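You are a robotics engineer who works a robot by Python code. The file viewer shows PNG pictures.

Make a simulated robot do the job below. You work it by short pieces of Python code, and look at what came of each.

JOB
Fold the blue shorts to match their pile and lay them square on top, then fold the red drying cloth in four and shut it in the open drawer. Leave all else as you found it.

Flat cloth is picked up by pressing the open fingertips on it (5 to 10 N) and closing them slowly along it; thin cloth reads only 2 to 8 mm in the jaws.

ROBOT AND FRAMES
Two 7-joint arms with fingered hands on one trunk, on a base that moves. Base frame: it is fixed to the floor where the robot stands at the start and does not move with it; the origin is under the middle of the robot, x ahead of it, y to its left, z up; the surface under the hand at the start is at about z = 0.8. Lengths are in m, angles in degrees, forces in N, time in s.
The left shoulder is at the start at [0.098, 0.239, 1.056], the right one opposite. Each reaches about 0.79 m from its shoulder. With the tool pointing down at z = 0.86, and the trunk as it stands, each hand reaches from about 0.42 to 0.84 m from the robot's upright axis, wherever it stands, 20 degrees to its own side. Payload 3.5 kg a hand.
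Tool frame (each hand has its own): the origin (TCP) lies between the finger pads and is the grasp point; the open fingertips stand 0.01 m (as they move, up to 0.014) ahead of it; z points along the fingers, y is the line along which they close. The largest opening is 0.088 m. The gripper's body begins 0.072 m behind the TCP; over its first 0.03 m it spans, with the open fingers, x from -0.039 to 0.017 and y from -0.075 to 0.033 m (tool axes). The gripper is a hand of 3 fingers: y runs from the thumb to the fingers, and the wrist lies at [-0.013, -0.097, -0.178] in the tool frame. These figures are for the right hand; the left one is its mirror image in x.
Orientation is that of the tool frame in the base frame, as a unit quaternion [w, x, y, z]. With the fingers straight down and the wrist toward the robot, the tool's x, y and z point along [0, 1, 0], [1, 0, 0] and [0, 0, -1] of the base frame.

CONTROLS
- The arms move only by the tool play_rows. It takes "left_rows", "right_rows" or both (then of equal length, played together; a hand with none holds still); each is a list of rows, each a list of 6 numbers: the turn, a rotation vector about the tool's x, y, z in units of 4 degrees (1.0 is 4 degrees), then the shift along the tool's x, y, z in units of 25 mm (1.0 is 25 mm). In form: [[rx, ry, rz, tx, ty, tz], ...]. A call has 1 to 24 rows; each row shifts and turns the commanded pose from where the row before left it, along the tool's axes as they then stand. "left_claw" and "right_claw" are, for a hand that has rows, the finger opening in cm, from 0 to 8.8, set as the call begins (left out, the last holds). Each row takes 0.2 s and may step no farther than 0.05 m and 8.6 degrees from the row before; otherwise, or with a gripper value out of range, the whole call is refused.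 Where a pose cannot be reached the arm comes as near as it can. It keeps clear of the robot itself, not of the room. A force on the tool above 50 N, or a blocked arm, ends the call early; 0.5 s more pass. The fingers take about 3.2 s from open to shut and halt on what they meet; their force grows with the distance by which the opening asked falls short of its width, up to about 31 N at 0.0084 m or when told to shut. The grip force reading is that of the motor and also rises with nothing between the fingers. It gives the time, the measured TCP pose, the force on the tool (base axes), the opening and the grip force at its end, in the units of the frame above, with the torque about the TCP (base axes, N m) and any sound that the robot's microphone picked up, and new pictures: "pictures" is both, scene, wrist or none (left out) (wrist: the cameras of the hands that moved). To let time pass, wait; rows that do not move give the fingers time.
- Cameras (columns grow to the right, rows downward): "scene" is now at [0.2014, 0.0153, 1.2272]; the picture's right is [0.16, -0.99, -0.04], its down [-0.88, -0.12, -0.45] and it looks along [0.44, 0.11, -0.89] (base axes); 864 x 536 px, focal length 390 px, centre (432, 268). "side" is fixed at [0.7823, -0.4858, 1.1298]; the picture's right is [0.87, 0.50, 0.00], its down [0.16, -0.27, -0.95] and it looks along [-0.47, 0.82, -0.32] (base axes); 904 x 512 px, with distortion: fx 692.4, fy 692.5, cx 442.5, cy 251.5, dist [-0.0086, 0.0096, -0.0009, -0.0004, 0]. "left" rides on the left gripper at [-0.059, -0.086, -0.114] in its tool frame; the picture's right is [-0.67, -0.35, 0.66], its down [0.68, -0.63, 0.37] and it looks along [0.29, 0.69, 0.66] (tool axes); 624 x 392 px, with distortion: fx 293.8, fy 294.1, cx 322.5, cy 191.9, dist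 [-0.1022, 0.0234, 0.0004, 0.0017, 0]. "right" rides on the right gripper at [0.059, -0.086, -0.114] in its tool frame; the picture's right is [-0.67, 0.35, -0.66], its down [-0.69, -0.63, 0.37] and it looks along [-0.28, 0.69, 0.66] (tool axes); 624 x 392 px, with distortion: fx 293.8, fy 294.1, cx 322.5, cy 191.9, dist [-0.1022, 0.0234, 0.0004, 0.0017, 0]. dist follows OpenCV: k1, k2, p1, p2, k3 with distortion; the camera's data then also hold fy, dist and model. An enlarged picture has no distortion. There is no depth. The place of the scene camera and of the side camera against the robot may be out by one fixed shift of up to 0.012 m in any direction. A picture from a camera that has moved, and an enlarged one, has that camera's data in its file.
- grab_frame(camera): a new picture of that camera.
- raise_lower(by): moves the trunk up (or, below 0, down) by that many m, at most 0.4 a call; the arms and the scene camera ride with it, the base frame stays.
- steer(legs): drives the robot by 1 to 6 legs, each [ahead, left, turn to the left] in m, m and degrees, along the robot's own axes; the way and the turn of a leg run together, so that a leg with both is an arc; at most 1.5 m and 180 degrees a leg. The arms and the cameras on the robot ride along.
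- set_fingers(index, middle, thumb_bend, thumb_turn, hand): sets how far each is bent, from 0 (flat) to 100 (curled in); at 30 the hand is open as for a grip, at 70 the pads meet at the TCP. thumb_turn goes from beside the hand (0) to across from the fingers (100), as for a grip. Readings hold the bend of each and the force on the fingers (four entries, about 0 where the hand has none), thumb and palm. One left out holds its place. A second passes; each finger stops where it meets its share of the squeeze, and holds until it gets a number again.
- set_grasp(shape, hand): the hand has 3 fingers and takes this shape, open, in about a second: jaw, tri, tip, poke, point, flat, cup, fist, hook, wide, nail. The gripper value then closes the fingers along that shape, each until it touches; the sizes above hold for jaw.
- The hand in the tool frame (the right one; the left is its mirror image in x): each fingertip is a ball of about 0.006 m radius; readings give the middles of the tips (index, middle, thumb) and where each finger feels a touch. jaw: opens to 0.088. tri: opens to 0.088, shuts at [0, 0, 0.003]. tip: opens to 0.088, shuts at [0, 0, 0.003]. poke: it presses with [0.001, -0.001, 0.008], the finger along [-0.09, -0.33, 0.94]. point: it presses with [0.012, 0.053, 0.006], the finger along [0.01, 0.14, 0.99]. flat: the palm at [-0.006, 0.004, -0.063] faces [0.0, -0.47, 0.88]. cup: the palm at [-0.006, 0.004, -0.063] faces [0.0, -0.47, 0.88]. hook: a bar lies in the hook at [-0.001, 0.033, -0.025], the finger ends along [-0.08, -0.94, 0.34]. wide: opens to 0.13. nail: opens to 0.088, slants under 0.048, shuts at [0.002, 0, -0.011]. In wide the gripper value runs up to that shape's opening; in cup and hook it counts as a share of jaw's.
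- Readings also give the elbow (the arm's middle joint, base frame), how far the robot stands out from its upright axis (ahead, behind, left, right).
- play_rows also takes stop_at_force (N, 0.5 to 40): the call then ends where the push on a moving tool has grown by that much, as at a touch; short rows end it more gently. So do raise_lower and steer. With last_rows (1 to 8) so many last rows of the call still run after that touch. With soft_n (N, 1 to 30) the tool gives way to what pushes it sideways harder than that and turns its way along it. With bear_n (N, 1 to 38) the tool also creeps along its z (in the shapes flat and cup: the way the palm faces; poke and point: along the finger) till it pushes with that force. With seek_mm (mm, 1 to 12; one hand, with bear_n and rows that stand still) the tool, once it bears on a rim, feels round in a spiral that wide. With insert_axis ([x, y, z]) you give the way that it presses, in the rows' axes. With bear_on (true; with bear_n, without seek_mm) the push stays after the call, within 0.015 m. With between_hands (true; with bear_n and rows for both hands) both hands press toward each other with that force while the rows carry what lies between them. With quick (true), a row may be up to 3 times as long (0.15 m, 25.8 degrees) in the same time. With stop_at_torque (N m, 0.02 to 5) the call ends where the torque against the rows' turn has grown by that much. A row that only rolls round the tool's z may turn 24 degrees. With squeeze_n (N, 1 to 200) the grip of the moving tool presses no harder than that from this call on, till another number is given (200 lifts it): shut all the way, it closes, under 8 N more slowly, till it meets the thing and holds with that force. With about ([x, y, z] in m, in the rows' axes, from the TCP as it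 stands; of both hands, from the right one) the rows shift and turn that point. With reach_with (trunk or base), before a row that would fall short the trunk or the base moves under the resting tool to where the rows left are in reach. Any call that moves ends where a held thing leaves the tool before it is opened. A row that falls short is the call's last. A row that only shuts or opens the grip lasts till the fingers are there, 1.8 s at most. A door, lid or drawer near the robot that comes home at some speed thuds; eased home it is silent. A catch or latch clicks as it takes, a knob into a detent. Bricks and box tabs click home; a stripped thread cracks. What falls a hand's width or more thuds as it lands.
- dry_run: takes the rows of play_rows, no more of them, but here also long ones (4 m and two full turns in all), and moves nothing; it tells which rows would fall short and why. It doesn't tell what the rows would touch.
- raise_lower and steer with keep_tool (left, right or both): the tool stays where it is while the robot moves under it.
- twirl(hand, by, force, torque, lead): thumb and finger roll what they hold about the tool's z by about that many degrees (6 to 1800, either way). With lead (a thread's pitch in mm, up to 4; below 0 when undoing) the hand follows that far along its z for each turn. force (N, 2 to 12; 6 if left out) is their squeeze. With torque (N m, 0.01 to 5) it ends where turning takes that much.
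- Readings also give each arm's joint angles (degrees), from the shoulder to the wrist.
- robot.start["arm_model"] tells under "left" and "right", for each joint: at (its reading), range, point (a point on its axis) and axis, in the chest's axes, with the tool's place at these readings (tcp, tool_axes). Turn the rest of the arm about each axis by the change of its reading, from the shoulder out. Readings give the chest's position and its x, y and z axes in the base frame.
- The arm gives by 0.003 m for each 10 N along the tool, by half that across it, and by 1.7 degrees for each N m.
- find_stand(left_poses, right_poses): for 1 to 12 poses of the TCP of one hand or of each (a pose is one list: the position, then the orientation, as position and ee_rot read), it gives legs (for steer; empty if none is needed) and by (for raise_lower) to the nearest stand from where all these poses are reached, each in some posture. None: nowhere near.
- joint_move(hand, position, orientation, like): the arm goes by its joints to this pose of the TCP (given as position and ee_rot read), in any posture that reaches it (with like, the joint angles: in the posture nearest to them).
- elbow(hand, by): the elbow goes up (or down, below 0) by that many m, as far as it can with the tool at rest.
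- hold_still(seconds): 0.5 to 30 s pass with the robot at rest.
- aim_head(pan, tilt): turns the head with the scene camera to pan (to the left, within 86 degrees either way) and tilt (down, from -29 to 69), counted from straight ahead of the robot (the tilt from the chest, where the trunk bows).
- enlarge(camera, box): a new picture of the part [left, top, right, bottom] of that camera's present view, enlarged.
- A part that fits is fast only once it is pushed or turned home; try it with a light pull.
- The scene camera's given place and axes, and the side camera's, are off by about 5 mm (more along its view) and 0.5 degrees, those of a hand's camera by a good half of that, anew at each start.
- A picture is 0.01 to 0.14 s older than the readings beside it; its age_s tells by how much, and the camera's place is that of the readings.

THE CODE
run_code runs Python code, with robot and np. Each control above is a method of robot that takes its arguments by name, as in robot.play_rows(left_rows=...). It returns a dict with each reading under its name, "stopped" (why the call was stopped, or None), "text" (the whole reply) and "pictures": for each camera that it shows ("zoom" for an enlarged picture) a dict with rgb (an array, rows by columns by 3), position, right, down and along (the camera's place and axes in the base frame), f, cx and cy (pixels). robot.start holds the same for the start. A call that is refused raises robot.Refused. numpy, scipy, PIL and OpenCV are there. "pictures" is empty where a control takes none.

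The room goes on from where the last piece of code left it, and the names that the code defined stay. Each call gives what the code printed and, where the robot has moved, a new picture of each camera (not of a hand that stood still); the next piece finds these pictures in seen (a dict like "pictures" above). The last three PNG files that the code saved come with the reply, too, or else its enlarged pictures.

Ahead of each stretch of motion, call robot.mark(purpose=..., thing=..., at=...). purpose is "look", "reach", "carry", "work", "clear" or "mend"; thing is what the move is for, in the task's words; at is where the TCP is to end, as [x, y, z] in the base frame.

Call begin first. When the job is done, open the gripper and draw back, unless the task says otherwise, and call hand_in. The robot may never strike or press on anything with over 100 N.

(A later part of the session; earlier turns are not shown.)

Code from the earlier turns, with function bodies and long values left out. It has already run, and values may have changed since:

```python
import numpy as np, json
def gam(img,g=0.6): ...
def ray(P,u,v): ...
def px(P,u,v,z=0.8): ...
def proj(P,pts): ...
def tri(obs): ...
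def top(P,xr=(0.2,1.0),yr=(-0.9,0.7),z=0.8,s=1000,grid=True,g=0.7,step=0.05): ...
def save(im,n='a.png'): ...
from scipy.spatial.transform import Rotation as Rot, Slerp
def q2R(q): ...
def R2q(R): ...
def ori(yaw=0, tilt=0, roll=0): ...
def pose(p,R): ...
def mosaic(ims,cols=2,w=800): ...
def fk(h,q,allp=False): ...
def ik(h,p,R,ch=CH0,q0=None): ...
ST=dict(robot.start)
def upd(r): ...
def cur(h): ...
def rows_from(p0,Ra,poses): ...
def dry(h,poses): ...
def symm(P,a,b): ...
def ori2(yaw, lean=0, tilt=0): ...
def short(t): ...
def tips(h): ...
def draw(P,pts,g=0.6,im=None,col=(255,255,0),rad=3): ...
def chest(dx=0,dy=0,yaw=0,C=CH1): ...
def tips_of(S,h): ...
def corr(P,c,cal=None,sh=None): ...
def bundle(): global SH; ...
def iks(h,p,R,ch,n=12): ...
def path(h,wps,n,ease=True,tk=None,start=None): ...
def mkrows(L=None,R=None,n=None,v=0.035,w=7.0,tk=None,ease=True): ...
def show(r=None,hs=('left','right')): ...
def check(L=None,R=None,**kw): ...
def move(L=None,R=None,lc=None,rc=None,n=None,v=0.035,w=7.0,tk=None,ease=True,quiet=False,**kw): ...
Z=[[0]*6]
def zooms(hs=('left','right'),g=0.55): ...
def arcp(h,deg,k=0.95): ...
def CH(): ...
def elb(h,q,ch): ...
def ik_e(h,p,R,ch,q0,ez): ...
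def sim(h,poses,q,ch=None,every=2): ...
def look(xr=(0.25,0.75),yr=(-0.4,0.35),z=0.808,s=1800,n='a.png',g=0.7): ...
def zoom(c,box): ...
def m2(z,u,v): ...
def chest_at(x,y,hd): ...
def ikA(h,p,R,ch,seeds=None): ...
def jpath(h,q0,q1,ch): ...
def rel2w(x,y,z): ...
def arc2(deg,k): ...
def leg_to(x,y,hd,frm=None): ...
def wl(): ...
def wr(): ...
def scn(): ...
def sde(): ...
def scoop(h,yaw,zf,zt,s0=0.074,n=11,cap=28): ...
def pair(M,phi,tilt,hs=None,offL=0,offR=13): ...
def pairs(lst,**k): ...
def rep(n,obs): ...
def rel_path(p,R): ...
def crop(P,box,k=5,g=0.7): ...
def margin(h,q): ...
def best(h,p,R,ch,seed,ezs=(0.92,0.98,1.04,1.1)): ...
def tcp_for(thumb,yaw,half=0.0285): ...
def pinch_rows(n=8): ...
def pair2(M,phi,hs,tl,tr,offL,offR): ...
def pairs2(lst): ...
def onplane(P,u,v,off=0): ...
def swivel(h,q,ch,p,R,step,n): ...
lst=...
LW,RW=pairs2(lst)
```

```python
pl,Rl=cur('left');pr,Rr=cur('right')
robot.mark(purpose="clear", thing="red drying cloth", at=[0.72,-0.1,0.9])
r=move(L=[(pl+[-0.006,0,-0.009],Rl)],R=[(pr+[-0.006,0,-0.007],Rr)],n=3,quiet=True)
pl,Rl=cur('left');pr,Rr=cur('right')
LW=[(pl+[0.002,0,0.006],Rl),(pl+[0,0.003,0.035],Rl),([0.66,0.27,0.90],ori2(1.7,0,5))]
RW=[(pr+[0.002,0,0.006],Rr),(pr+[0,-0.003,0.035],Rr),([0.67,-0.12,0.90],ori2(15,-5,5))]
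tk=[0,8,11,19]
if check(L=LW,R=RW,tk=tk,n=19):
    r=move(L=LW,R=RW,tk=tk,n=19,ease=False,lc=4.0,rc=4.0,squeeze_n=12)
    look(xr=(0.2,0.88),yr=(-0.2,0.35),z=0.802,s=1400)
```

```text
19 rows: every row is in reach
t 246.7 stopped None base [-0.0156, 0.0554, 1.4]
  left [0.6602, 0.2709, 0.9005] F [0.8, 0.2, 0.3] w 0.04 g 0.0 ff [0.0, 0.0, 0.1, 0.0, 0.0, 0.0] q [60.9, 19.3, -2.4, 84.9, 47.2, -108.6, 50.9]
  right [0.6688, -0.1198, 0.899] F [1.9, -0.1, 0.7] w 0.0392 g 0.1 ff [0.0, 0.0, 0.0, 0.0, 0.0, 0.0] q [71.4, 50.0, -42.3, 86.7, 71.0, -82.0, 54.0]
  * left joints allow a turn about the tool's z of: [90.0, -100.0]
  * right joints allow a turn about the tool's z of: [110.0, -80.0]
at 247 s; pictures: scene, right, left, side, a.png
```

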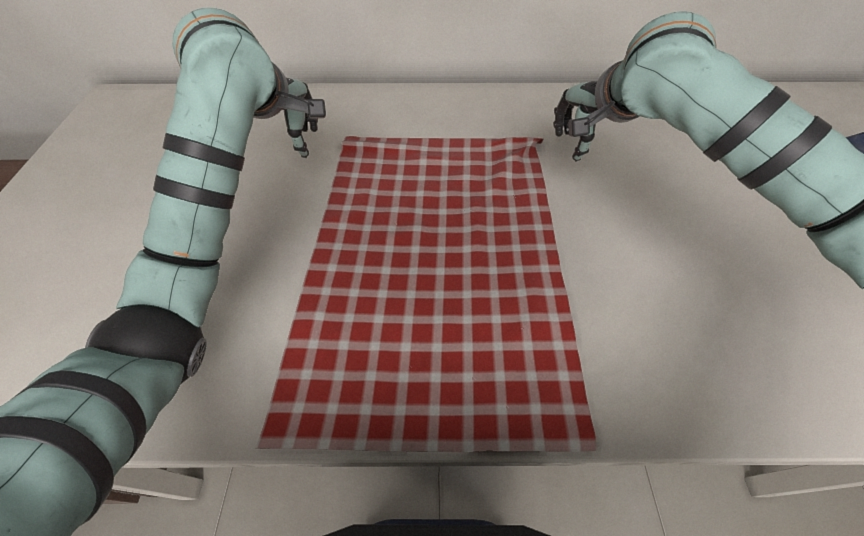

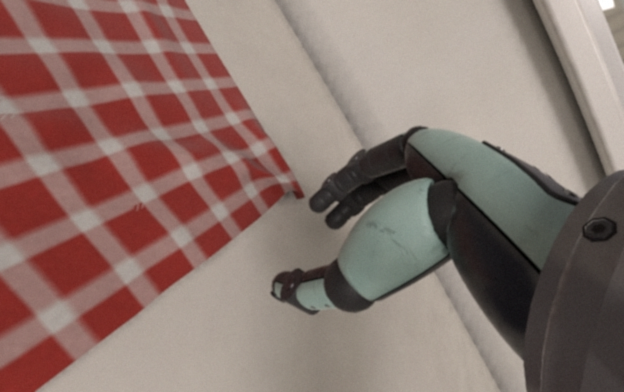

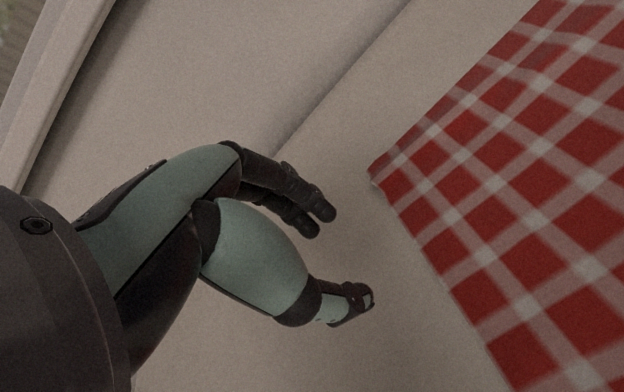

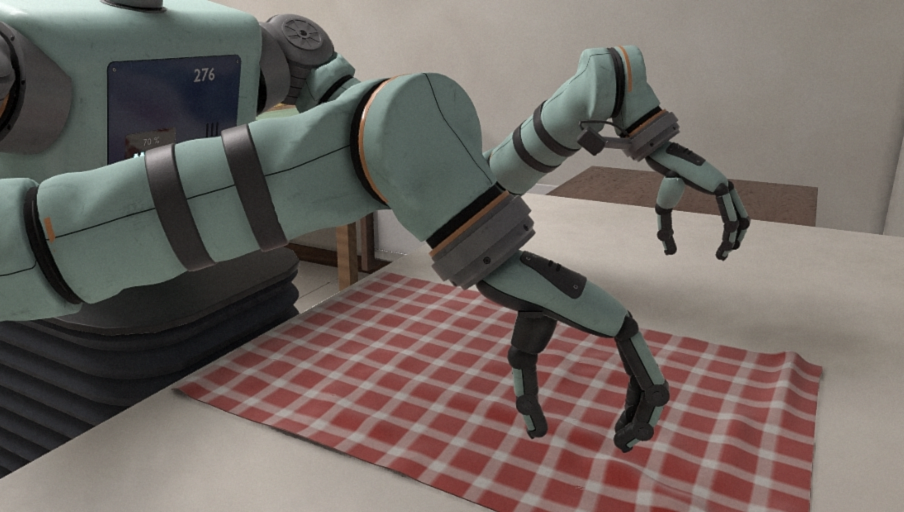

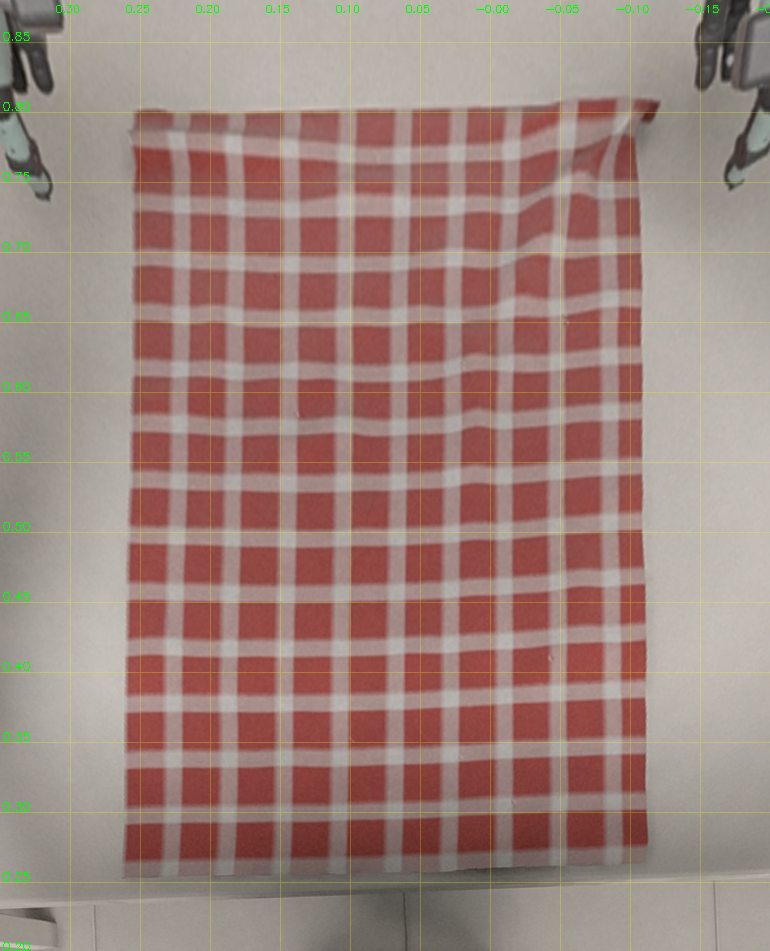

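```python
Rm=ori2(1.6)
l=np.array([0.5295,0.2355]);rr_=np.array([0.5385,-0.0885])
LW=[([l[0]+0.01,l[1]+0.002,0.86],Rm),([*l,0.817],Rm)];RW=[([rr_[0]+0.01,rr_[1]-0.002,0.86],Rm),([*rr_,0.817],Rm)]
if check(L=LW,R=RW,v=0.028):
    robot.mark(purpose="reach", thing="red drying cloth", at=[0.5385,-0.0885,0.811])
    r=move(L=LW,R=RW,lc=3.4,rc=3.4,v=0.028,quiet=True)
    r=upd(robot.play_rows(left_rows=Z*8,right_rows=Z*8,bear_n=8));show(r);print(tips('left'),tips('right'),r['left_elbow'],r['right_elbow'])
    zooms()
```

```text
9 rows: every row is in reach
t 250.2 stopped stopped in row 4 (left hand): the arm was blocked (forearm on something outside); the commanded pose is now the measured one base [-0.0157, 0.0555, 1.4]
  left [0.5687, 0.242, 0.8963] F [0.2, 0.5, -0.4] w 0.0345 g 0.0 ff [0.1, 0.0, 0.0, 0.0, 0.0, 0.1] q [50.9, 11.5, -1.2, 107.7, 53.6, -132.3, 64.2]
  right [0.575, -0.0974, 0.876] F [0.0, -1.1, 0.3] w 0.0347 g 0.1 ff [0.1, 0.1, 0.0, 0.0, 0.0, 0.0] q [65.1, 54.1, -44.6, 109.2, 71.9, -97.4, 85.2]
  * left joints allow a turn about the tool's z of: [140.0, -80.0]
  * right joints allow a turn about the tool's z of: [60.0, -150.0]
  * the left forearm leant on something, up to 65 N
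  * hardest press of base, trunk or arm so far: 64 N
  * stops so far: 2
  * stopped in row 4 (left hand): the arm was blocked (forearm on something outside); the commanded pose is now the measured one
[[0.5910158  0.23743437 0.89460588]
 [0.5914839  0.25214963 0.8941346 ]
 [0.54630893 0.24135991 0.89358336]] [[ 0.59767649 -0.0904229   0.8737203 ]
 [ 0.59872411 -0.10348828  0.87381156]
 [ 0.55204645 -0.09990822  0.87277767]] [0.276, 0.322, 0.862] [0.318, -0.355, 0.9979]
at 250 s; hardest press of base, trunk or arm so far: 64 N; pictures: scene, right, left, side, z.png
```

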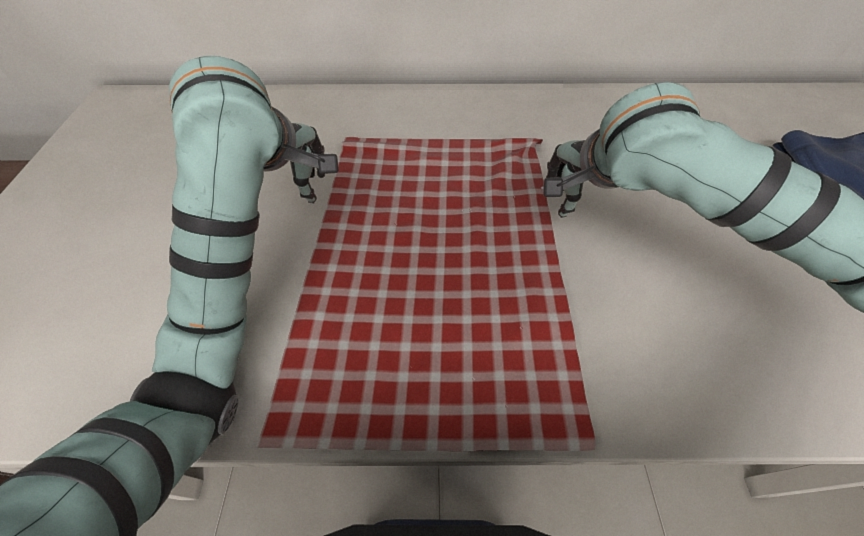

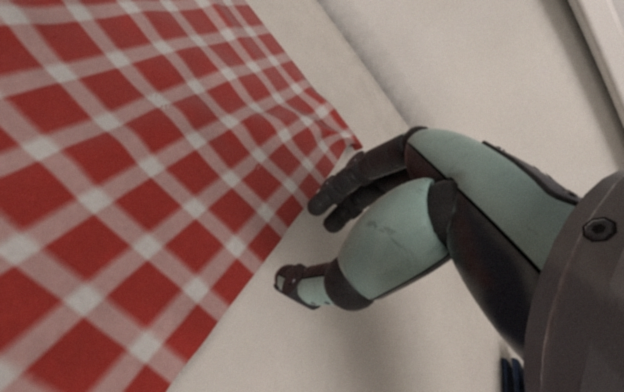

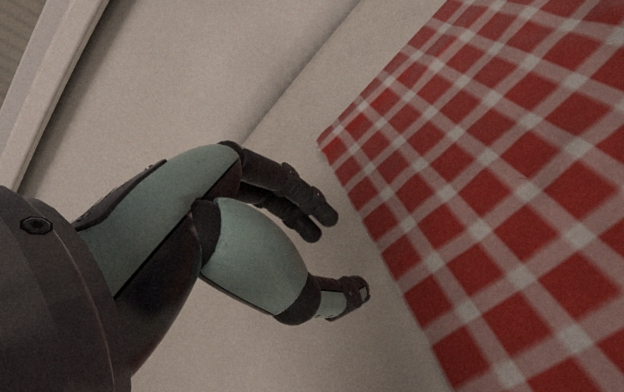

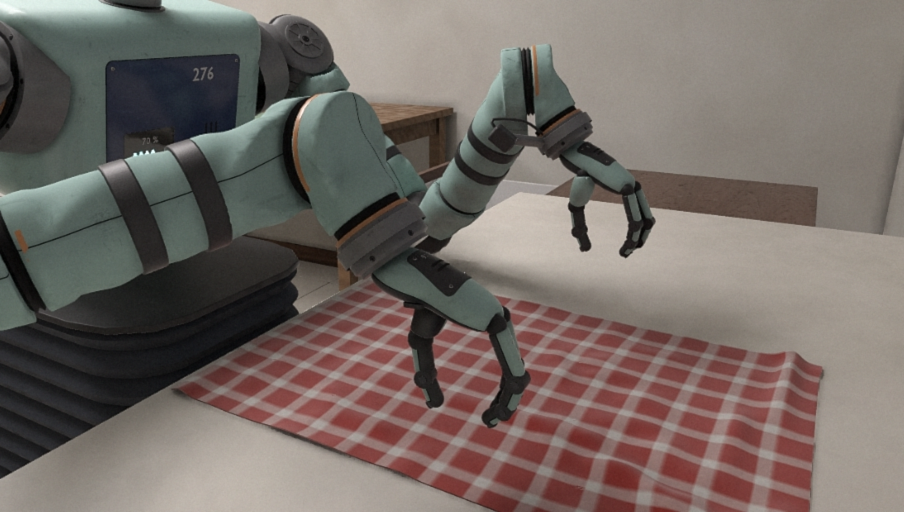

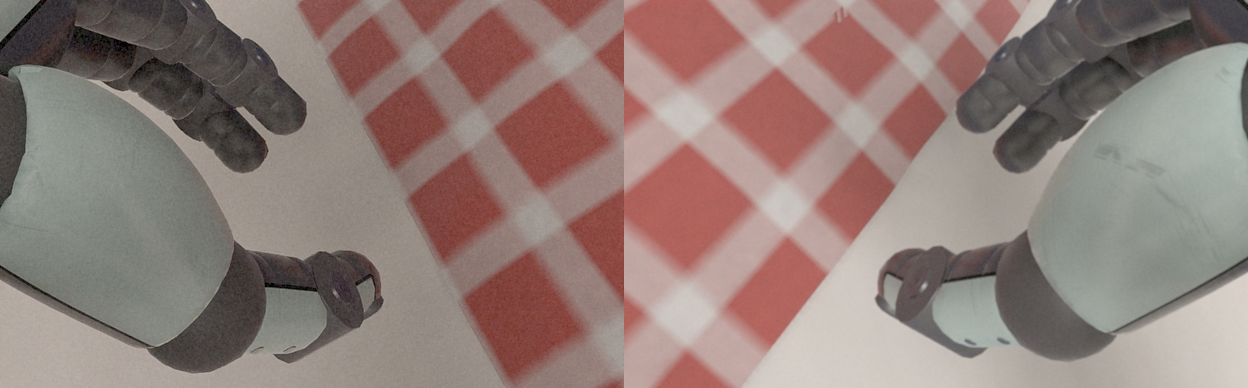

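```python
q=ST['left_joint angles'];ch=CH();p,R=cur('left')
for qq in swivel('left',q,ch,p,R,6,16): print(qq.round(0),elb('left',qq,ch).round(3),round(margin('left',qq)))
```

```text
[  51.   15.   -4.  107.   56. -130.   67.] [0.279 0.339 0.867] 34
[  51.   19.   -7.  107.   59. -129.   70.] [0.28  0.354 0.873] 35
[  52.   22.  -10.  107.   61. -128.   72.] [0.282 0.37  0.88 ] 36
[  53.   26.  -13.  107.   63. -126.   75.] [0.284 0.385 0.889] 37
[  53.   29.  -16.  107.   65. -124.   77.] [0.286 0.4   0.898] 37
[  54.   33.  -19.  107.   67. -121.   79.] [0.288 0.413 0.909] 37
[  56.   36.  -22.  107.   69. -119.   81.] [0.29  0.426 0.921] 37
[  57.   39.  -25.  107.   70. -116.   83.] [0.291 0.438 0.934] 37
[  59.   43.  -29.  107.   71. -113.   85.] [0.293 0.448 0.947] 37
[  60.   45.  -32.  107.   72. -110.   86.] [0.294 0.457 0.961] 37
[  62.   48.  -36.  108.   73. -107.   87.] [0.296 0.465 0.975] 36
[  65.   51.  -39.  108.   74. -104.   88.] [0.297 0.472 0.989] 36
[  67.   53.  -43.  108.   74. -101.   90.] [0.298 0.478 1.004] 36
[ 70.  55. -47. 108.  75. -98.  91.] [0.299 0.482 1.018] 36
[ 72.  57. -51. 108.  75. -95.  91.] [0.3   0.485 1.032] 36
[ 75.  59. -55. 108.  75. -92.  92.] [0.301 0.488 1.045] 36
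at 250 s; hardest press of base, trunk or arm so far: 64 N; pictures: none, as the robot has not moved
```

```python
robot.mark(purpose='mend',thing='left elbow off the table',at=[0.569,0.242,0.896])
r=upd(robot.elbow(hand='left',by=0.16));show(r,['left','right']);print(r['stopped'],ST['left_elbow'],ST['right_elbow'])
P=look(xr=(0.2,0.85),yr=(-0.2,0.35),z=0.802,s=1400)
```

```text
t 251.7 stopped None base [-0.0156, 0.0554, 1.4]
  left [0.5686, 0.2432, 0.8965] F [0.4, 0.7, -0.6] w 0.0345 g 0.1 ff [0.1, 0.0, 0.0, 0.0, 0.1, 0.0] q [71.3, 56.9, -49.2, 109.2, 75.4, -97.8, 92.2]
  right [0.5754, -0.0966, 0.8756] F [1.2, -1.5, 0.4] w 0.0347 g 0.0 ff [0.0, 0.1, 0.0, 0.0, 0.1, 0.0] q [65.2, 54.2, -44.5, 109.3, 72.1, -97.6, 85.3]
  * hardest press of base, trunk or arm so far: 64 N
  * stops so far: 2
None [0.299, 0.487, 1.026] [0.319, -0.355, 0.997]
at 252 s; hardest press of base, trunk or arm so far: 64 N; pictures: scene, side, a.png
```

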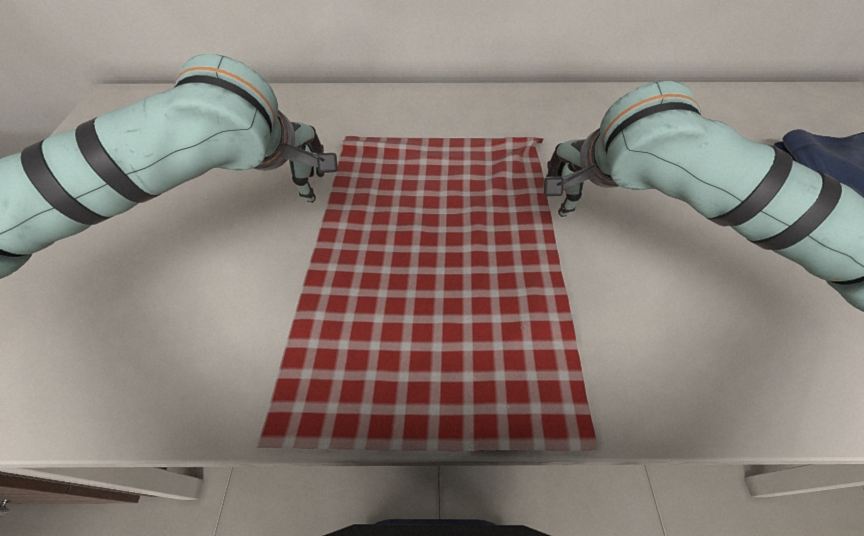

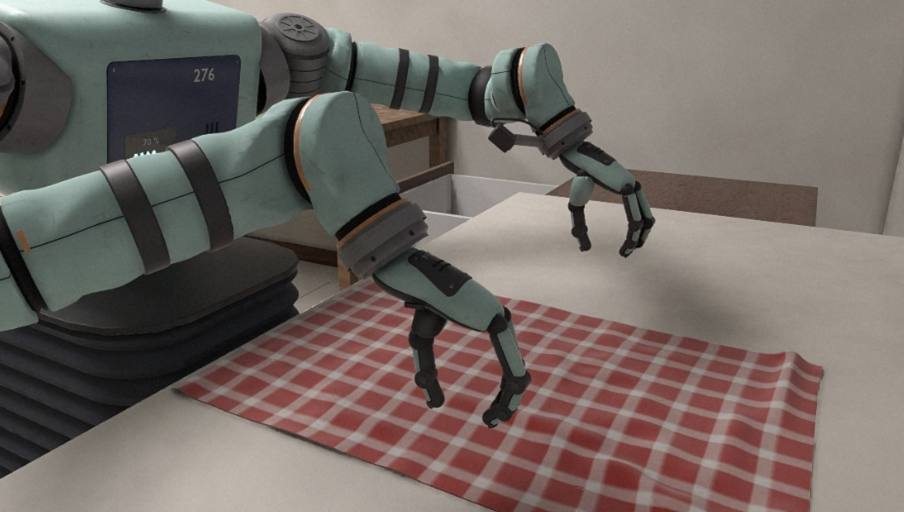

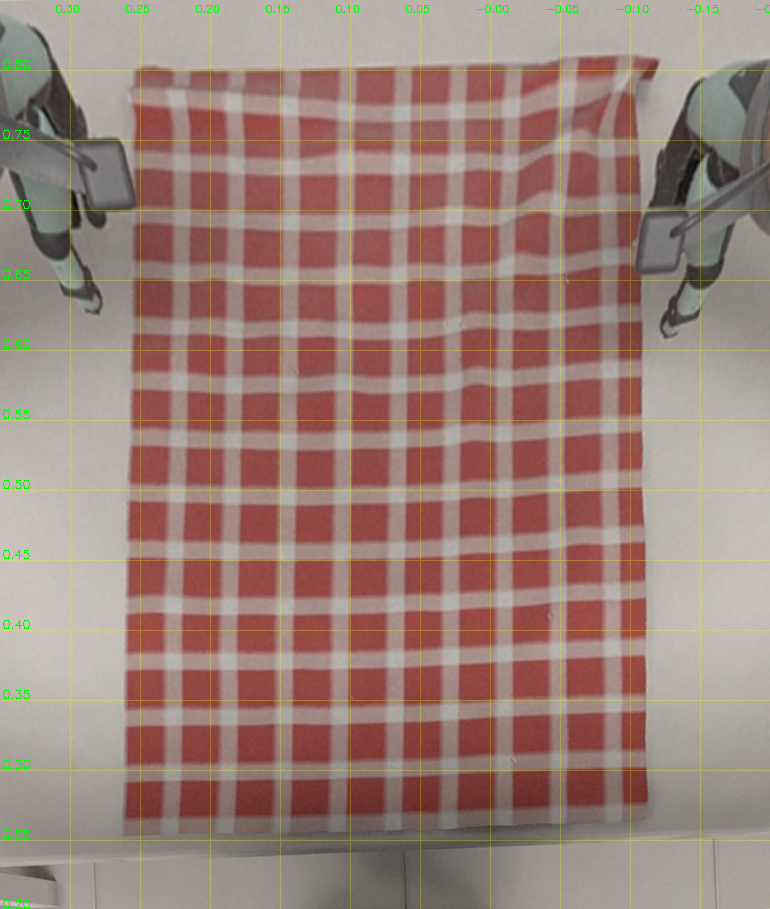

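```python
Ro=ori2(1.6)
pl=np.array([0.5295,0.2355,0.817]);pr=np.array([0.5385,-0.0885,0.817])
WL=[(pl+[0.005,0,0.03],Ro),(pl,Ro)];WR=[(pr+[0.005,0,0.025],Ro),(pr,Ro)]
sim('left',path('left',WL,6),ST['left_joint angles']);sim('right',path('right',WR,6),ST['right_joint angles'])
check(L=WL,R=WR,n=6)
```

```text
0 [ 70.  57. -50. 110.  75. -97.  93.] 0.0 0.0 [0.3  0.49 1.02]
2 [ 67.  56. -51. 113.  72. -98.  96.] 0.0 0.0 [0.29 0.49 1.01]
4 [ 64.  56. -53. 113.  68. -95.  96.] 0.0 0.0 [0.28 0.49 0.99]
5 [ 62.  55. -53. 113.  66. -94.  96.] 0.0 0.0 [0.28 0.49 0.98]
0 [ 65.  54. -45. 110.  72. -99.  87.] 0.0 0.0 [ 0.32 -0.35  0.99]
2 [  63.   53.  -47.  113.   71. -101.   94.] 0.0 0.0 [ 0.31 -0.35  0.98]
4 [  60.   52.  -48.  113.   67. -100.   96.] 0.0 0.0 [ 0.31 -0.36  0.97]
5 [ 59.  52. -48. 113.  65. -99.  95.] 0.0 0.0 [ 0.31 -0.36  0.96]
6 rows: every row is in reach
at 252 s; hardest press of base, trunk or arm so far: 64 N; pictures: scene, side
```

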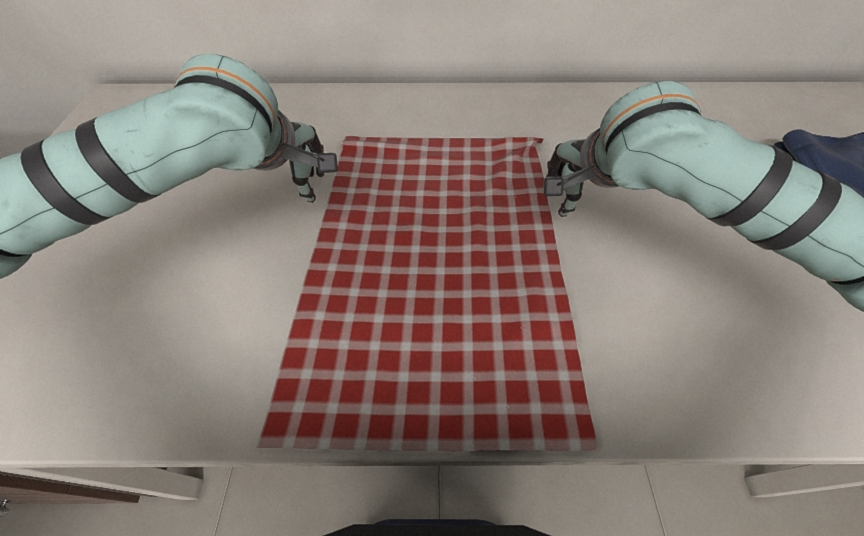

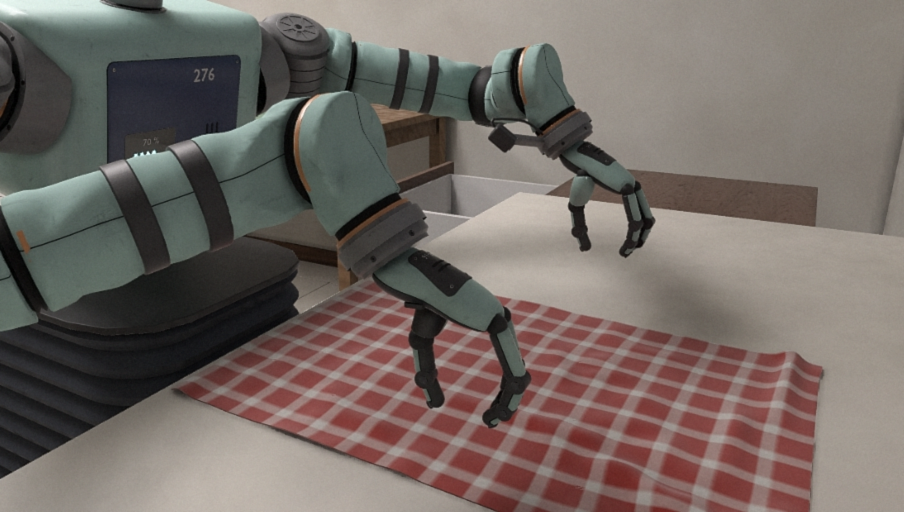

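```python
robot.mark(purpose='reach',thing='red drying cloth, ends of its midline',at=[0.534,0.074,0.811])
r=move(L=WL,R=WR,n=6);print(ST['left_elbow'],ST['right_elbow'])
if not r['stopped'] and min(ST['left_elbow'][2],ST['right_elbow'][2])>0.92:
    r=upd(robot.play_rows(left_rows=Z*8,right_rows=Z*8,bear_n=8));show(r,['left','right']);print(ST['left_elbow'],ST['right_elbow'])
    print(tips('left'),tips('right'))
```

```text
t 253.9 stopped None base [-0.0156, 0.0554, 1.4]
  left [0.5303, 0.2354, 0.8167] F [0.0, -0.1, 1.1] w 0.0345 g 0.1 ff [0.0, 0.1, 0.1, 0.0, 0.1, 0.0] q [62.3, 55.1, -53.1, 113.4, 66.0, -94.8, 96.4]
  right [0.539, -0.0887, 0.8171] F [1.5, -0.5, 0.5] w 0.0347 g 0.1 ff [0.0, 0.1, 0.1, 0.0, 0.0, 0.0] q [58.8, 52.2, -48.3, 113.6, 65.7, -99.2, 95.5]
  * left joints allow a turn about the tool's z of: [170.0, -50.0]
  * right joints allow a turn about the tool's z of: [50.0, -170.0]
  * hardest press of base, trunk or arm so far: 64 N
  * stops so far: 2
[0.28, 0.491, 0.985] [0.304, -0.356, 0.966]
t 256.0 stopped None base [-0.0156, 0.0554, 1.4]
  left [0.5308, 0.2347, 0.8108] F [0.3, 0.1, 8.9] w 0.0327 g 0.1 ff [0.1, 0.0, 0.0, 0.0, 0.1, 0.1] q [61.7, 54.4, -53.5, 112.5, 64.5, -93.8, 95.8]
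  right [0.5394, -0.0882, 0.8117] F [1.7, -0.4, 9.4] w 0.0331 g 0.1 ff [0.1, 0.0, 0.0, 0.0, 0.0, 0.0] q [58.3, 51.6, -48.6, 112.7, 64.4, -98.1, 94.8]
  * left joints allow a turn about the tool's z of: [300.0, -50.0]
  * right joints allow a turn about the tool's z of: [50.0, -300.0]
  * hardest press of base, trunk or arm so far: 64 N
  * stops so far: 2
[0.28, 0.489, 0.981] [0.303, -0.354, 0.963]
[[0.55304295 0.2302272  0.80816272]
 [0.55283531 0.24472709 0.80726271]
 [0.50800752 0.23435513 0.80833551]] [[ 0.56245321 -0.08298473  0.80862584]
 [ 0.56246122 -0.0960911   0.8084441 ]
 [ 0.51680311 -0.08850775  0.80846797]]
at 256 s; hardest press of base, trunk or arm so far: 64 N; pictures: scene, right, left, side
```

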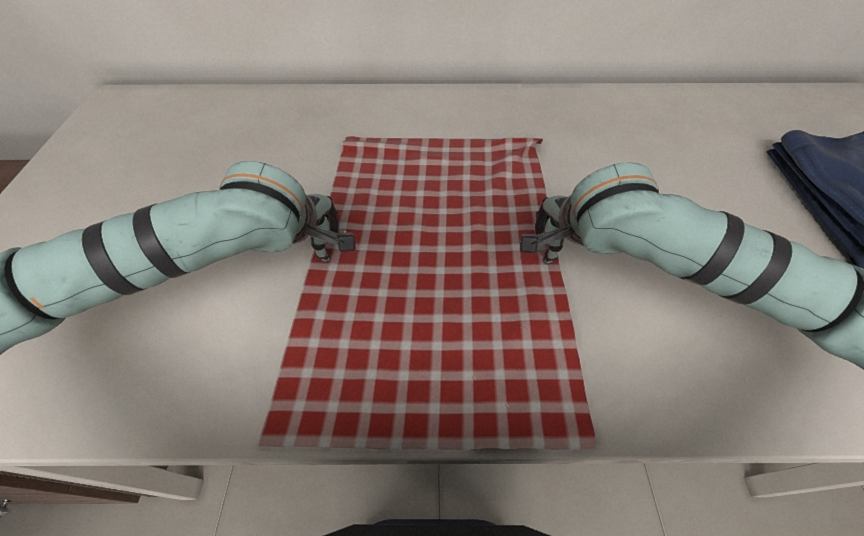

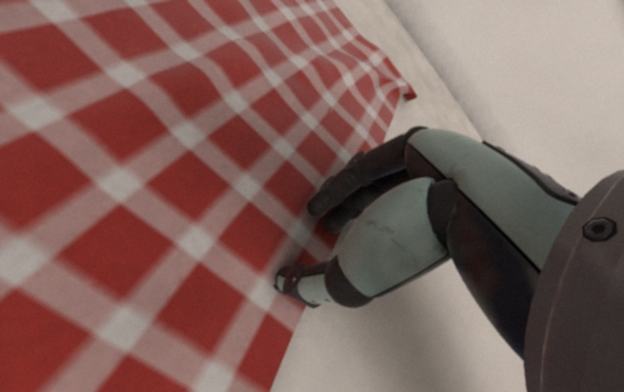

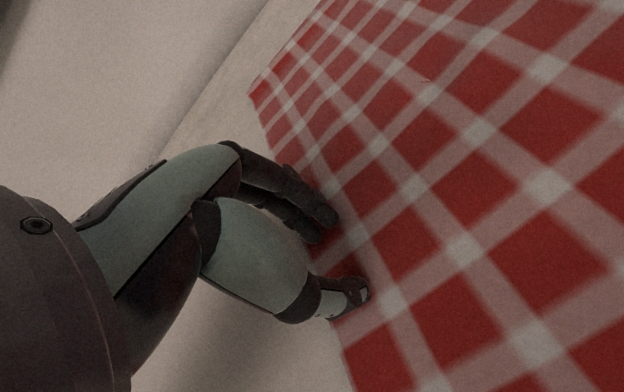

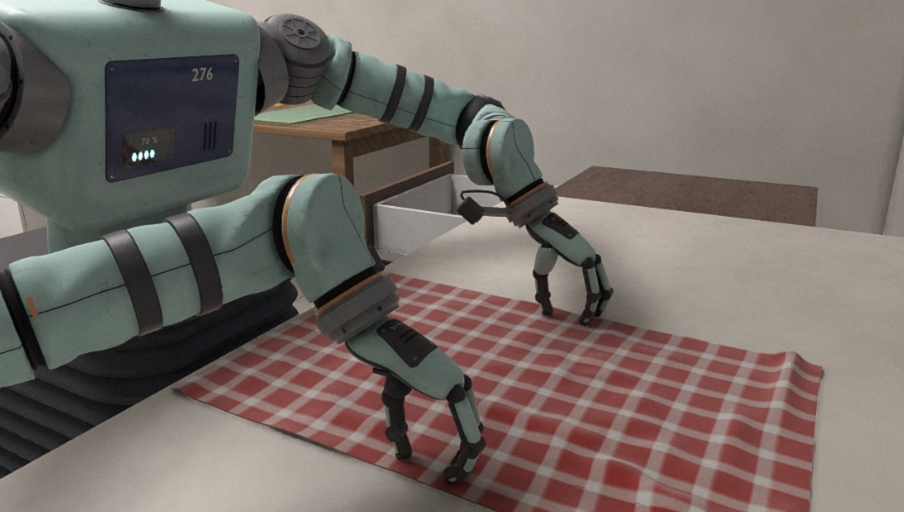

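```python
r=upd(robot.play_rows(left_rows=Z*12,right_rows=Z*12,left_claw=0,right_claw=0,bear_n=7,squeeze_n=7));show(r,['left','right']);print(ST['left_elbow'],ST['right_elbow'])
print(ST['left_fingertips'],ST['right_fingertips'])
```

```text
t 260.6 stopped None base [-0.0156, 0.0554, 1.4]
  left [0.5306, 0.2349, 0.8115] F [0.9, 0.2, 7.9] w 0.0 g 7.0 ff [0.1, 0.0, 0.1, 0.0, 0.1, 0.0] q [61.8, 54.5, -53.4, 112.6, 64.7, -94.0, 95.9]
  right [0.5392, -0.0882, 0.812] F [0.0, 0.4, 7.2] w 0.0 g 6.9 ff [0.0, 0.0, 0.0, 0.0, 0.1, 0.1] q [58.3, 51.7, -48.5, 112.8, 64.6, -98.1, 94.8]
  * left joints allow a turn about the tool's z of: [300.0, -50.0]
  * right joints allow a turn about the tool's z of: [50.0, -300.0]
  * hardest press of base, trunk or arm so far: 64 N
  * stops so far: 2
[0.28, 0.489, 0.981] [0.303, -0.355, 0.963]
[[-0.0073, 0.0018, 0.0038], [0.0093, 0.0036, 0.0038], [-0.0001, -0.0092, 0.003]] [[0.0046, 0.0037, 0.0043], [-0.0093, 0.0023, 0.0034], [-0.0004, -0.0093, 0.0025]]
at 261 s; hardest press of base, trunk or arm so far: 64 N; pictures: scene, right, left, side
```

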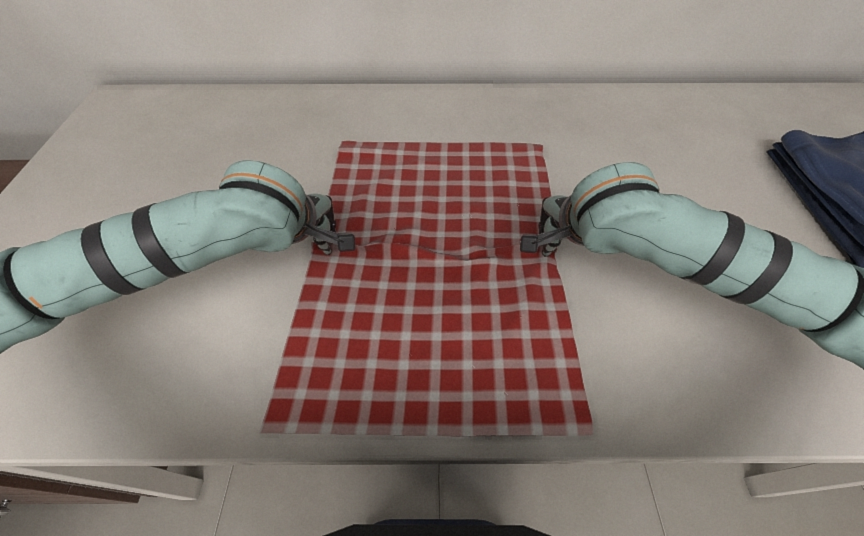

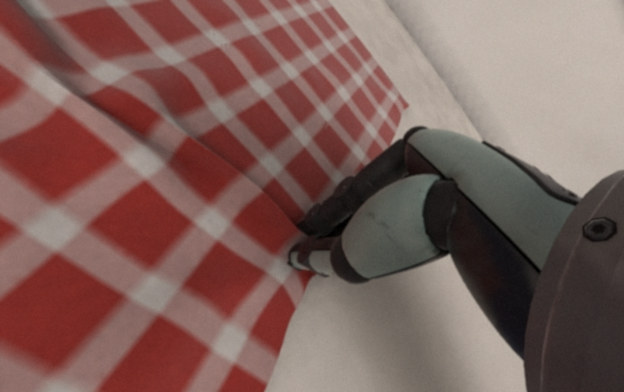

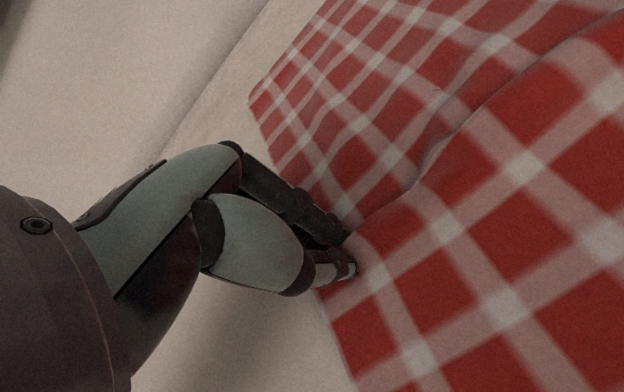

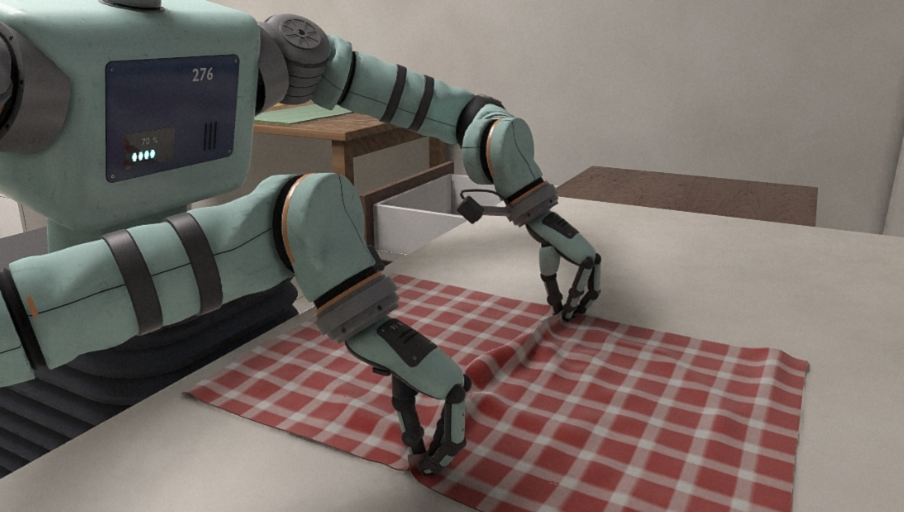

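```python
robot.mark(purpose='work',thing='red drying cloth, first fold: lift the midline',at=[0.56,0.074,1.10])
pl,_=cur('left');pr,_=cur('right');M=(pl+pr)/2;hs=np.linalg.norm((pl-pr)[:2])/2;print(M,hs)
L_,R_=pairs2([((M[0],M[1],0.90),91.5,hs+0.002,0,0,0,0)])
r=move(L=L_,R=R_,n=7);print(ST['left_elbow'],ST['right_elbow']);print(ST['left_fingertips'],ST['right_fingertips'])
```

```text
[0.5349  0.07335 0.81175] 0.16160721673242195
t 262.4 stopped None base [-0.0156, 0.0554, 1.4]
  left [0.5309, 0.2366, 0.8967] F [-0.1, -0.1, -1.4] w 0.0 g 6.6 ff [0.0, 0.0, 0.0, 0.0, 0.0, 0.0] q [70.9, 58.9, -49.5, 116.3, 80.6, -103.3, 99.1]
  right [0.5392, -0.0907, 0.8969] F [1.0, -1.4, 0.4] w 0.0 g 6.8 ff [0.1, 0.1, 0.1, 0.0, 0.1, 0.0] q [67.6, 56.0, -44.7, 116.6, 81.0, -109.0, 100.3]
  * left joints allow a turn about the tool's z of: [140.0, -50.0]
  * right joints allow a turn about the tool's z of: [50.0, -140.0]
  * hardest press of base, trunk or arm so far: 64 N
  * stops so far: 2
[0.293, 0.495, 1.031] [0.321, -0.359, 1.012]
[[-0.0067, 0.0016, 0.0036], [0.0093, 0.0036, 0.0038], [-0.0002, -0.0089, 0.0045]] [[0.0046, 0.0037, 0.0043], [-0.0093, 0.0023, 0.0034], [-0.0003, -0.0083, 0.0032]]
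at 262 s; hardest press of base, trunk or arm so far: 64 N; pictures: scene, right, left, side
```

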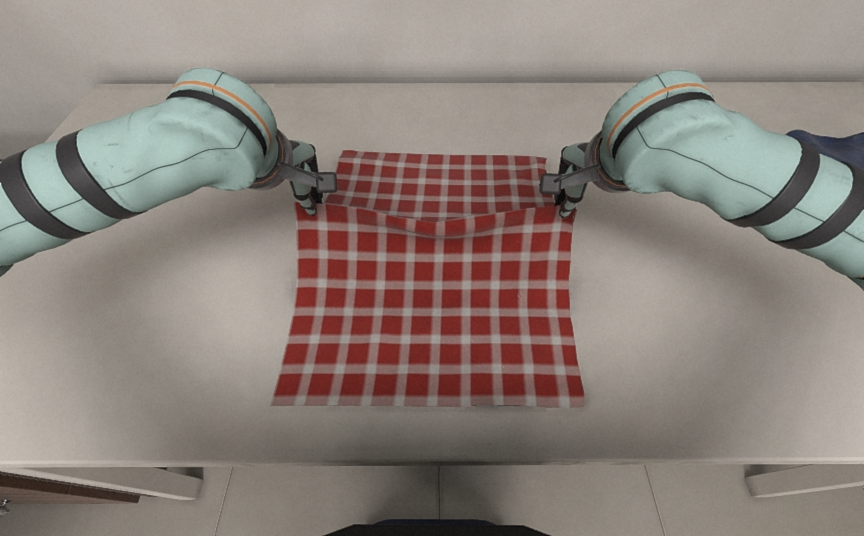

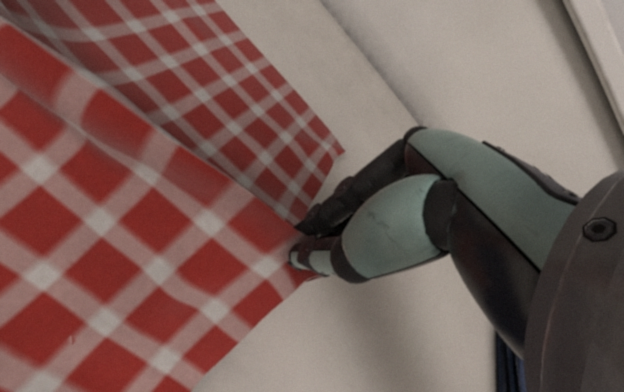

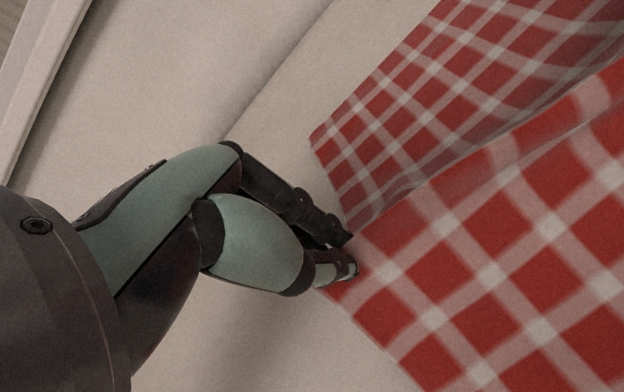

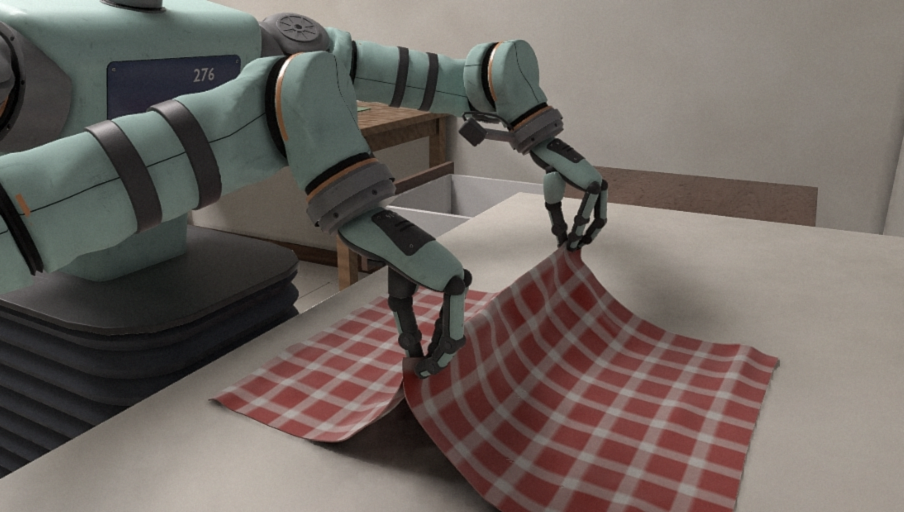

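```python
for bx in (-0.12,-0.15,-0.18):
    ch=chest_at(bx,0.052,1.4)
    print('base',bx)
    for (x,z,t) in [(0.66,1.10,20),(0.64,1.10,20),(0.64,1.10,30),(0.62,1.10,15),(0.5,0.95,30),(0.36,0.825,33),(0.34,0.825,33),(0.34,0.825,20)]:
        (a,Ra),(b,Rb)=pair2((x,0.075,z),91.5,0.166,t,t,0,0)
        ml,ql=best('left',a,Ra,ch,ST['left_joint angles'],ezs=(0.98,1.04,1.1,1.16));mr,qr=best('right',b,Rb,ch,ST['right_joint angles'],ezs=(0.98,1.04,1.1,1.16))
        print(x,z,t,round(ml),ql.round(0),elb('left',ql,ch).round(2),round(mr),qr.round(0))
```

```text
base -0.12
0.66 1.1 20 52 [108.  44. -67.  54.  78. -68.  58.] [0.26 0.37 1.16] 53 [108.  44. -67.  55.  78. -69.  60.]
0.64 1.1 20 61 [106.  48. -66.  63.  78. -71.  64.] [0.25 0.4  1.16] 62 [106.  48. -66.  64.  77. -72.  66.]
0.64 1.1 30 69 [ 93.  46. -47.  74.  56. -74.  68.] [0.25 0.41 1.1 ] 70 [ 93.  47. -47.  74.  56. -75.  69.]
0.62 1.1 15 63 [106.  49. -63.  65.  83. -79.  65.] [0.25 0.4  1.16] 64 [106.  49. -63.  66.  83. -80.  67.]
0.5 0.95 30 27 [ 61.  53. -40. 117.  41. -90.  91.] [0.18 0.48 0.98] 27 [ 62.  52. -41. 117.  42. -93.  93.]
0.36 0.825 33 7 [  95.   60. -120.  137.   26. -111.  165.] [0.21 0.47 1.1 ] 7 [  59.   60.  -79.  137.   19. -108.  133.]
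0.34 0.825 33 3 [  54.   65.  -76.  141.   14. -105.  131.] [0.12 0.53 0.98] 4 [  79.   60. -104.  140.   28. -120.  156.]
0.34 0.825 20 4 [ 110.   59. -129.  140.   36.  -96.  163.] [0.22 0.45 1.16] 4 [ 111.   54. -128.  140.   42. -101.  168.]
base -0.15
0.66 1.1 20 32 [110.  35. -64.  34.  79. -62.  45.] [0.24 0.32 1.16] 34 [110.  36. -65.  36.  79. -63.  47.]
0.64 1.1 20 47 [108.  41. -67.  49.  79. -66.  55.] [0.23 0.36 1.16] 48 [108.  42. -67.  50.  78. -67.  57.]
0.64 1.1 30 60 [107.  48. -74.  62.  65. -57.  69.] [0.22 0.39 1.16] 61 [107.  49. -74.  63.  65. -58.  71.]
0.62 1.1 15 49 [108.  42. -62.  51.  82. -75.  56.] [0.23 0.37 1.16] 50 [108.  43. -63.  52.  82. -76.  58.]
0.5 0.95 30 35 [ 63.  51. -40. 109.  40. -85.  86.] [0.16 0.47 0.98] 35 [ 64.  50. -41. 109.  40. -87.  88.]
0.36 0.825 33 12 [  94.   61. -117.  132.   24. -103.  159.] [0.18 0.47 1.1 ] 12 [  59.   60.  -75.  132.   18. -101.  128.]
0.34 0.825 33 9 [  95.   60. -119.  135.   25. -108.  162.] [0.18 0.47 1.1 ] 9 [  59.   60.  -78.  135.   19. -106.  131.]
0.34 0.825 20 9 [ 110.   60. -126.  135.   35.  -89.  157.] [0.19 0.45 1.16] 10 [ 110.   56. -126.  134.   39.  -93.  161.]
base -0.18
0.66 1.1 20 -1 [0. 0. 0. 0. 0. 0. 0.] [-0.15  0.29  0.78] -1 [0. 0. 0. 0. 0. 0. 0.]
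0.64 1.1 20 19 [111.  28. -54.  21.  73. -61.  35.] [0.21 0.29 1.16] 23 [111.  31. -60.  25.  78. -61.  40.]
0.64 1.1 30 45 [109.  41. -77.  47.  70. -50.  59.] [0.2  0.36 1.16] 46 [109.  42. -77.  48.  69. -51.  61.]
0.62 1.1 15 26 [110.  31. -53.  28.  76. -71.  41.] [0.21 0.31 1.16] 29 [110.  33. -56.  31.  78. -71.  44.]
0.5 0.95 30 43 [ 65.  48. -40. 101.  38. -80.  81.] [0.14 0.46 0.98] 42 [ 65.  47. -40. 102.  38. -82.  83.]
0.36 0.825 33 18 [  94.   60. -114.  126.   23.  -95.  154.] [0.15 0.47 1.1 ] 18 [ 60.  59. -72. 126.  18. -94. 124.]
0.34 0.825 33 14 [  94.   61. -116.  130.   23. -100.  157.] [0.15 0.47 1.1 ] 14 [ 59.  60. -74. 130.  18. -99. 127.]
0.34 0.825 20 15 [ 109.   60. -125.  129.   34.  -82.  152.] [0.16 0.45 1.16] 15 [ 110.   56. -124.  129.   38.  -86.  155.]
at 262 s; hardest press of base, trunk or arm so far: 64 N; pictures: none, as the robot has not moved
```

```python
robot.mark(purpose='work',thing='red drying cloth, first fold: lift the midline',at=[0.64,0.075,1.10])
L_,R_=pairs2([((0.545,0.074,0.99),91.5,0.1655,5,5,0,0),((0.585,0.075,1.08),91.5,0.166,14,14,0,0),((0.635,0.076,1.105),91.5,0.166,20,20,0,0)])
sim('left',path('left',L_,14),ST['left_joint angles'],every=4);sim('right',path('right',R_,14),ST['right_joint angles'],every=4)
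if check(L=L_,R=R_,n=16):
    r=move(L=L_,R=R_,n=16);print(ST['left_elbow'],ST['right_elbow']);print(ST['left_fingertips'],ST['right_fingertips'])
```

```text
0 [  72.   59.  -49.  116.   81. -103.   99.] 0.0 0.0 [0.29 0.49 1.03]
4 [  79.   62.  -46.  116.   89. -108.   99.] 0.0 0.0 [0.3  0.49 1.07]
8 [  87.   61.  -43.  110.   90. -110.   96.] 0.0 0.0 [0.31 0.48 1.1 ]
12 [  90.   57.  -41.  100.   80. -103.   86.] 0.0 0.0 [0.33 0.46 1.11]
13 [  90.   56.  -41.   98.   78. -101.   84.] 0.0 0.0 [0.33 0.46 1.11]
0 [  69.   56.  -44.  116.   82. -109.  100.] 0.0 0.0 [ 0.32 -0.36  1.02]
4 [  76.   58.  -42.  116.   89. -114.  102.] 0.0 0.0 [ 0.33 -0.36  1.05]
8 [  85.   58.  -39.  110.   90. -116.   98.] 0.0 0.0 [ 0.34 -0.34  1.09]
12 [  88.   54.  -37.  100.   79. -109.   87.] 0.0 0.0 [ 0.36 -0.32  1.09]
13 [  88.   53.  -37.   98.   77. -106.   85.] 0.0 0.0 [ 0.36 -0.32  1.09]
16 rows: every row is in reach
t 266.3 stopped None base [-0.0156, 0.0554, 1.4]
  left [0.6312, 0.2433, 1.105] F [-0.4, 0.1, -0.1] w 0.0 g 6.7 ff [0.0, 0.0, 0.1, 0.1, 0.0, 0.0] q [90.8, 56.2, -41.9, 98.3, 78.6, -102.0, 84.6]
  right [0.64, -0.0901, 1.1045] F [1.1, 0.1, 0.2] w 0.0 g 6.9 ff [0.1, 0.1, 0.1, 0.1, 0.0, 0.0] q [87.8, 53.0, -36.6, 99.0, 77.1, -107.0, 85.3]
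  * left joints allow a turn about the tool's z of: [120.0, -60.0]
  * right joints allow a turn about the tool's z of: [60.0, -120.0]
  * hardest press of base, trunk or arm so far: 64 N
  * stops so far: 2
[0.327, 0.46, 1.111] [0.358, -0.32, 1.094]
[[-0.0067, 0.0016, 0.0036], [0.0093, 0.0036, 0.0038], [-0.0002, -0.0089, 0.0045]] [[0.0046, 0.0037, 0.0043], [-0.0093, 0.0023, 0.0034], [-0.0003, -0.0083, 0.0032]]
at 266 s; hardest press of base, trunk or arm so far: 64 N; pictures: scene, right, left, side
```

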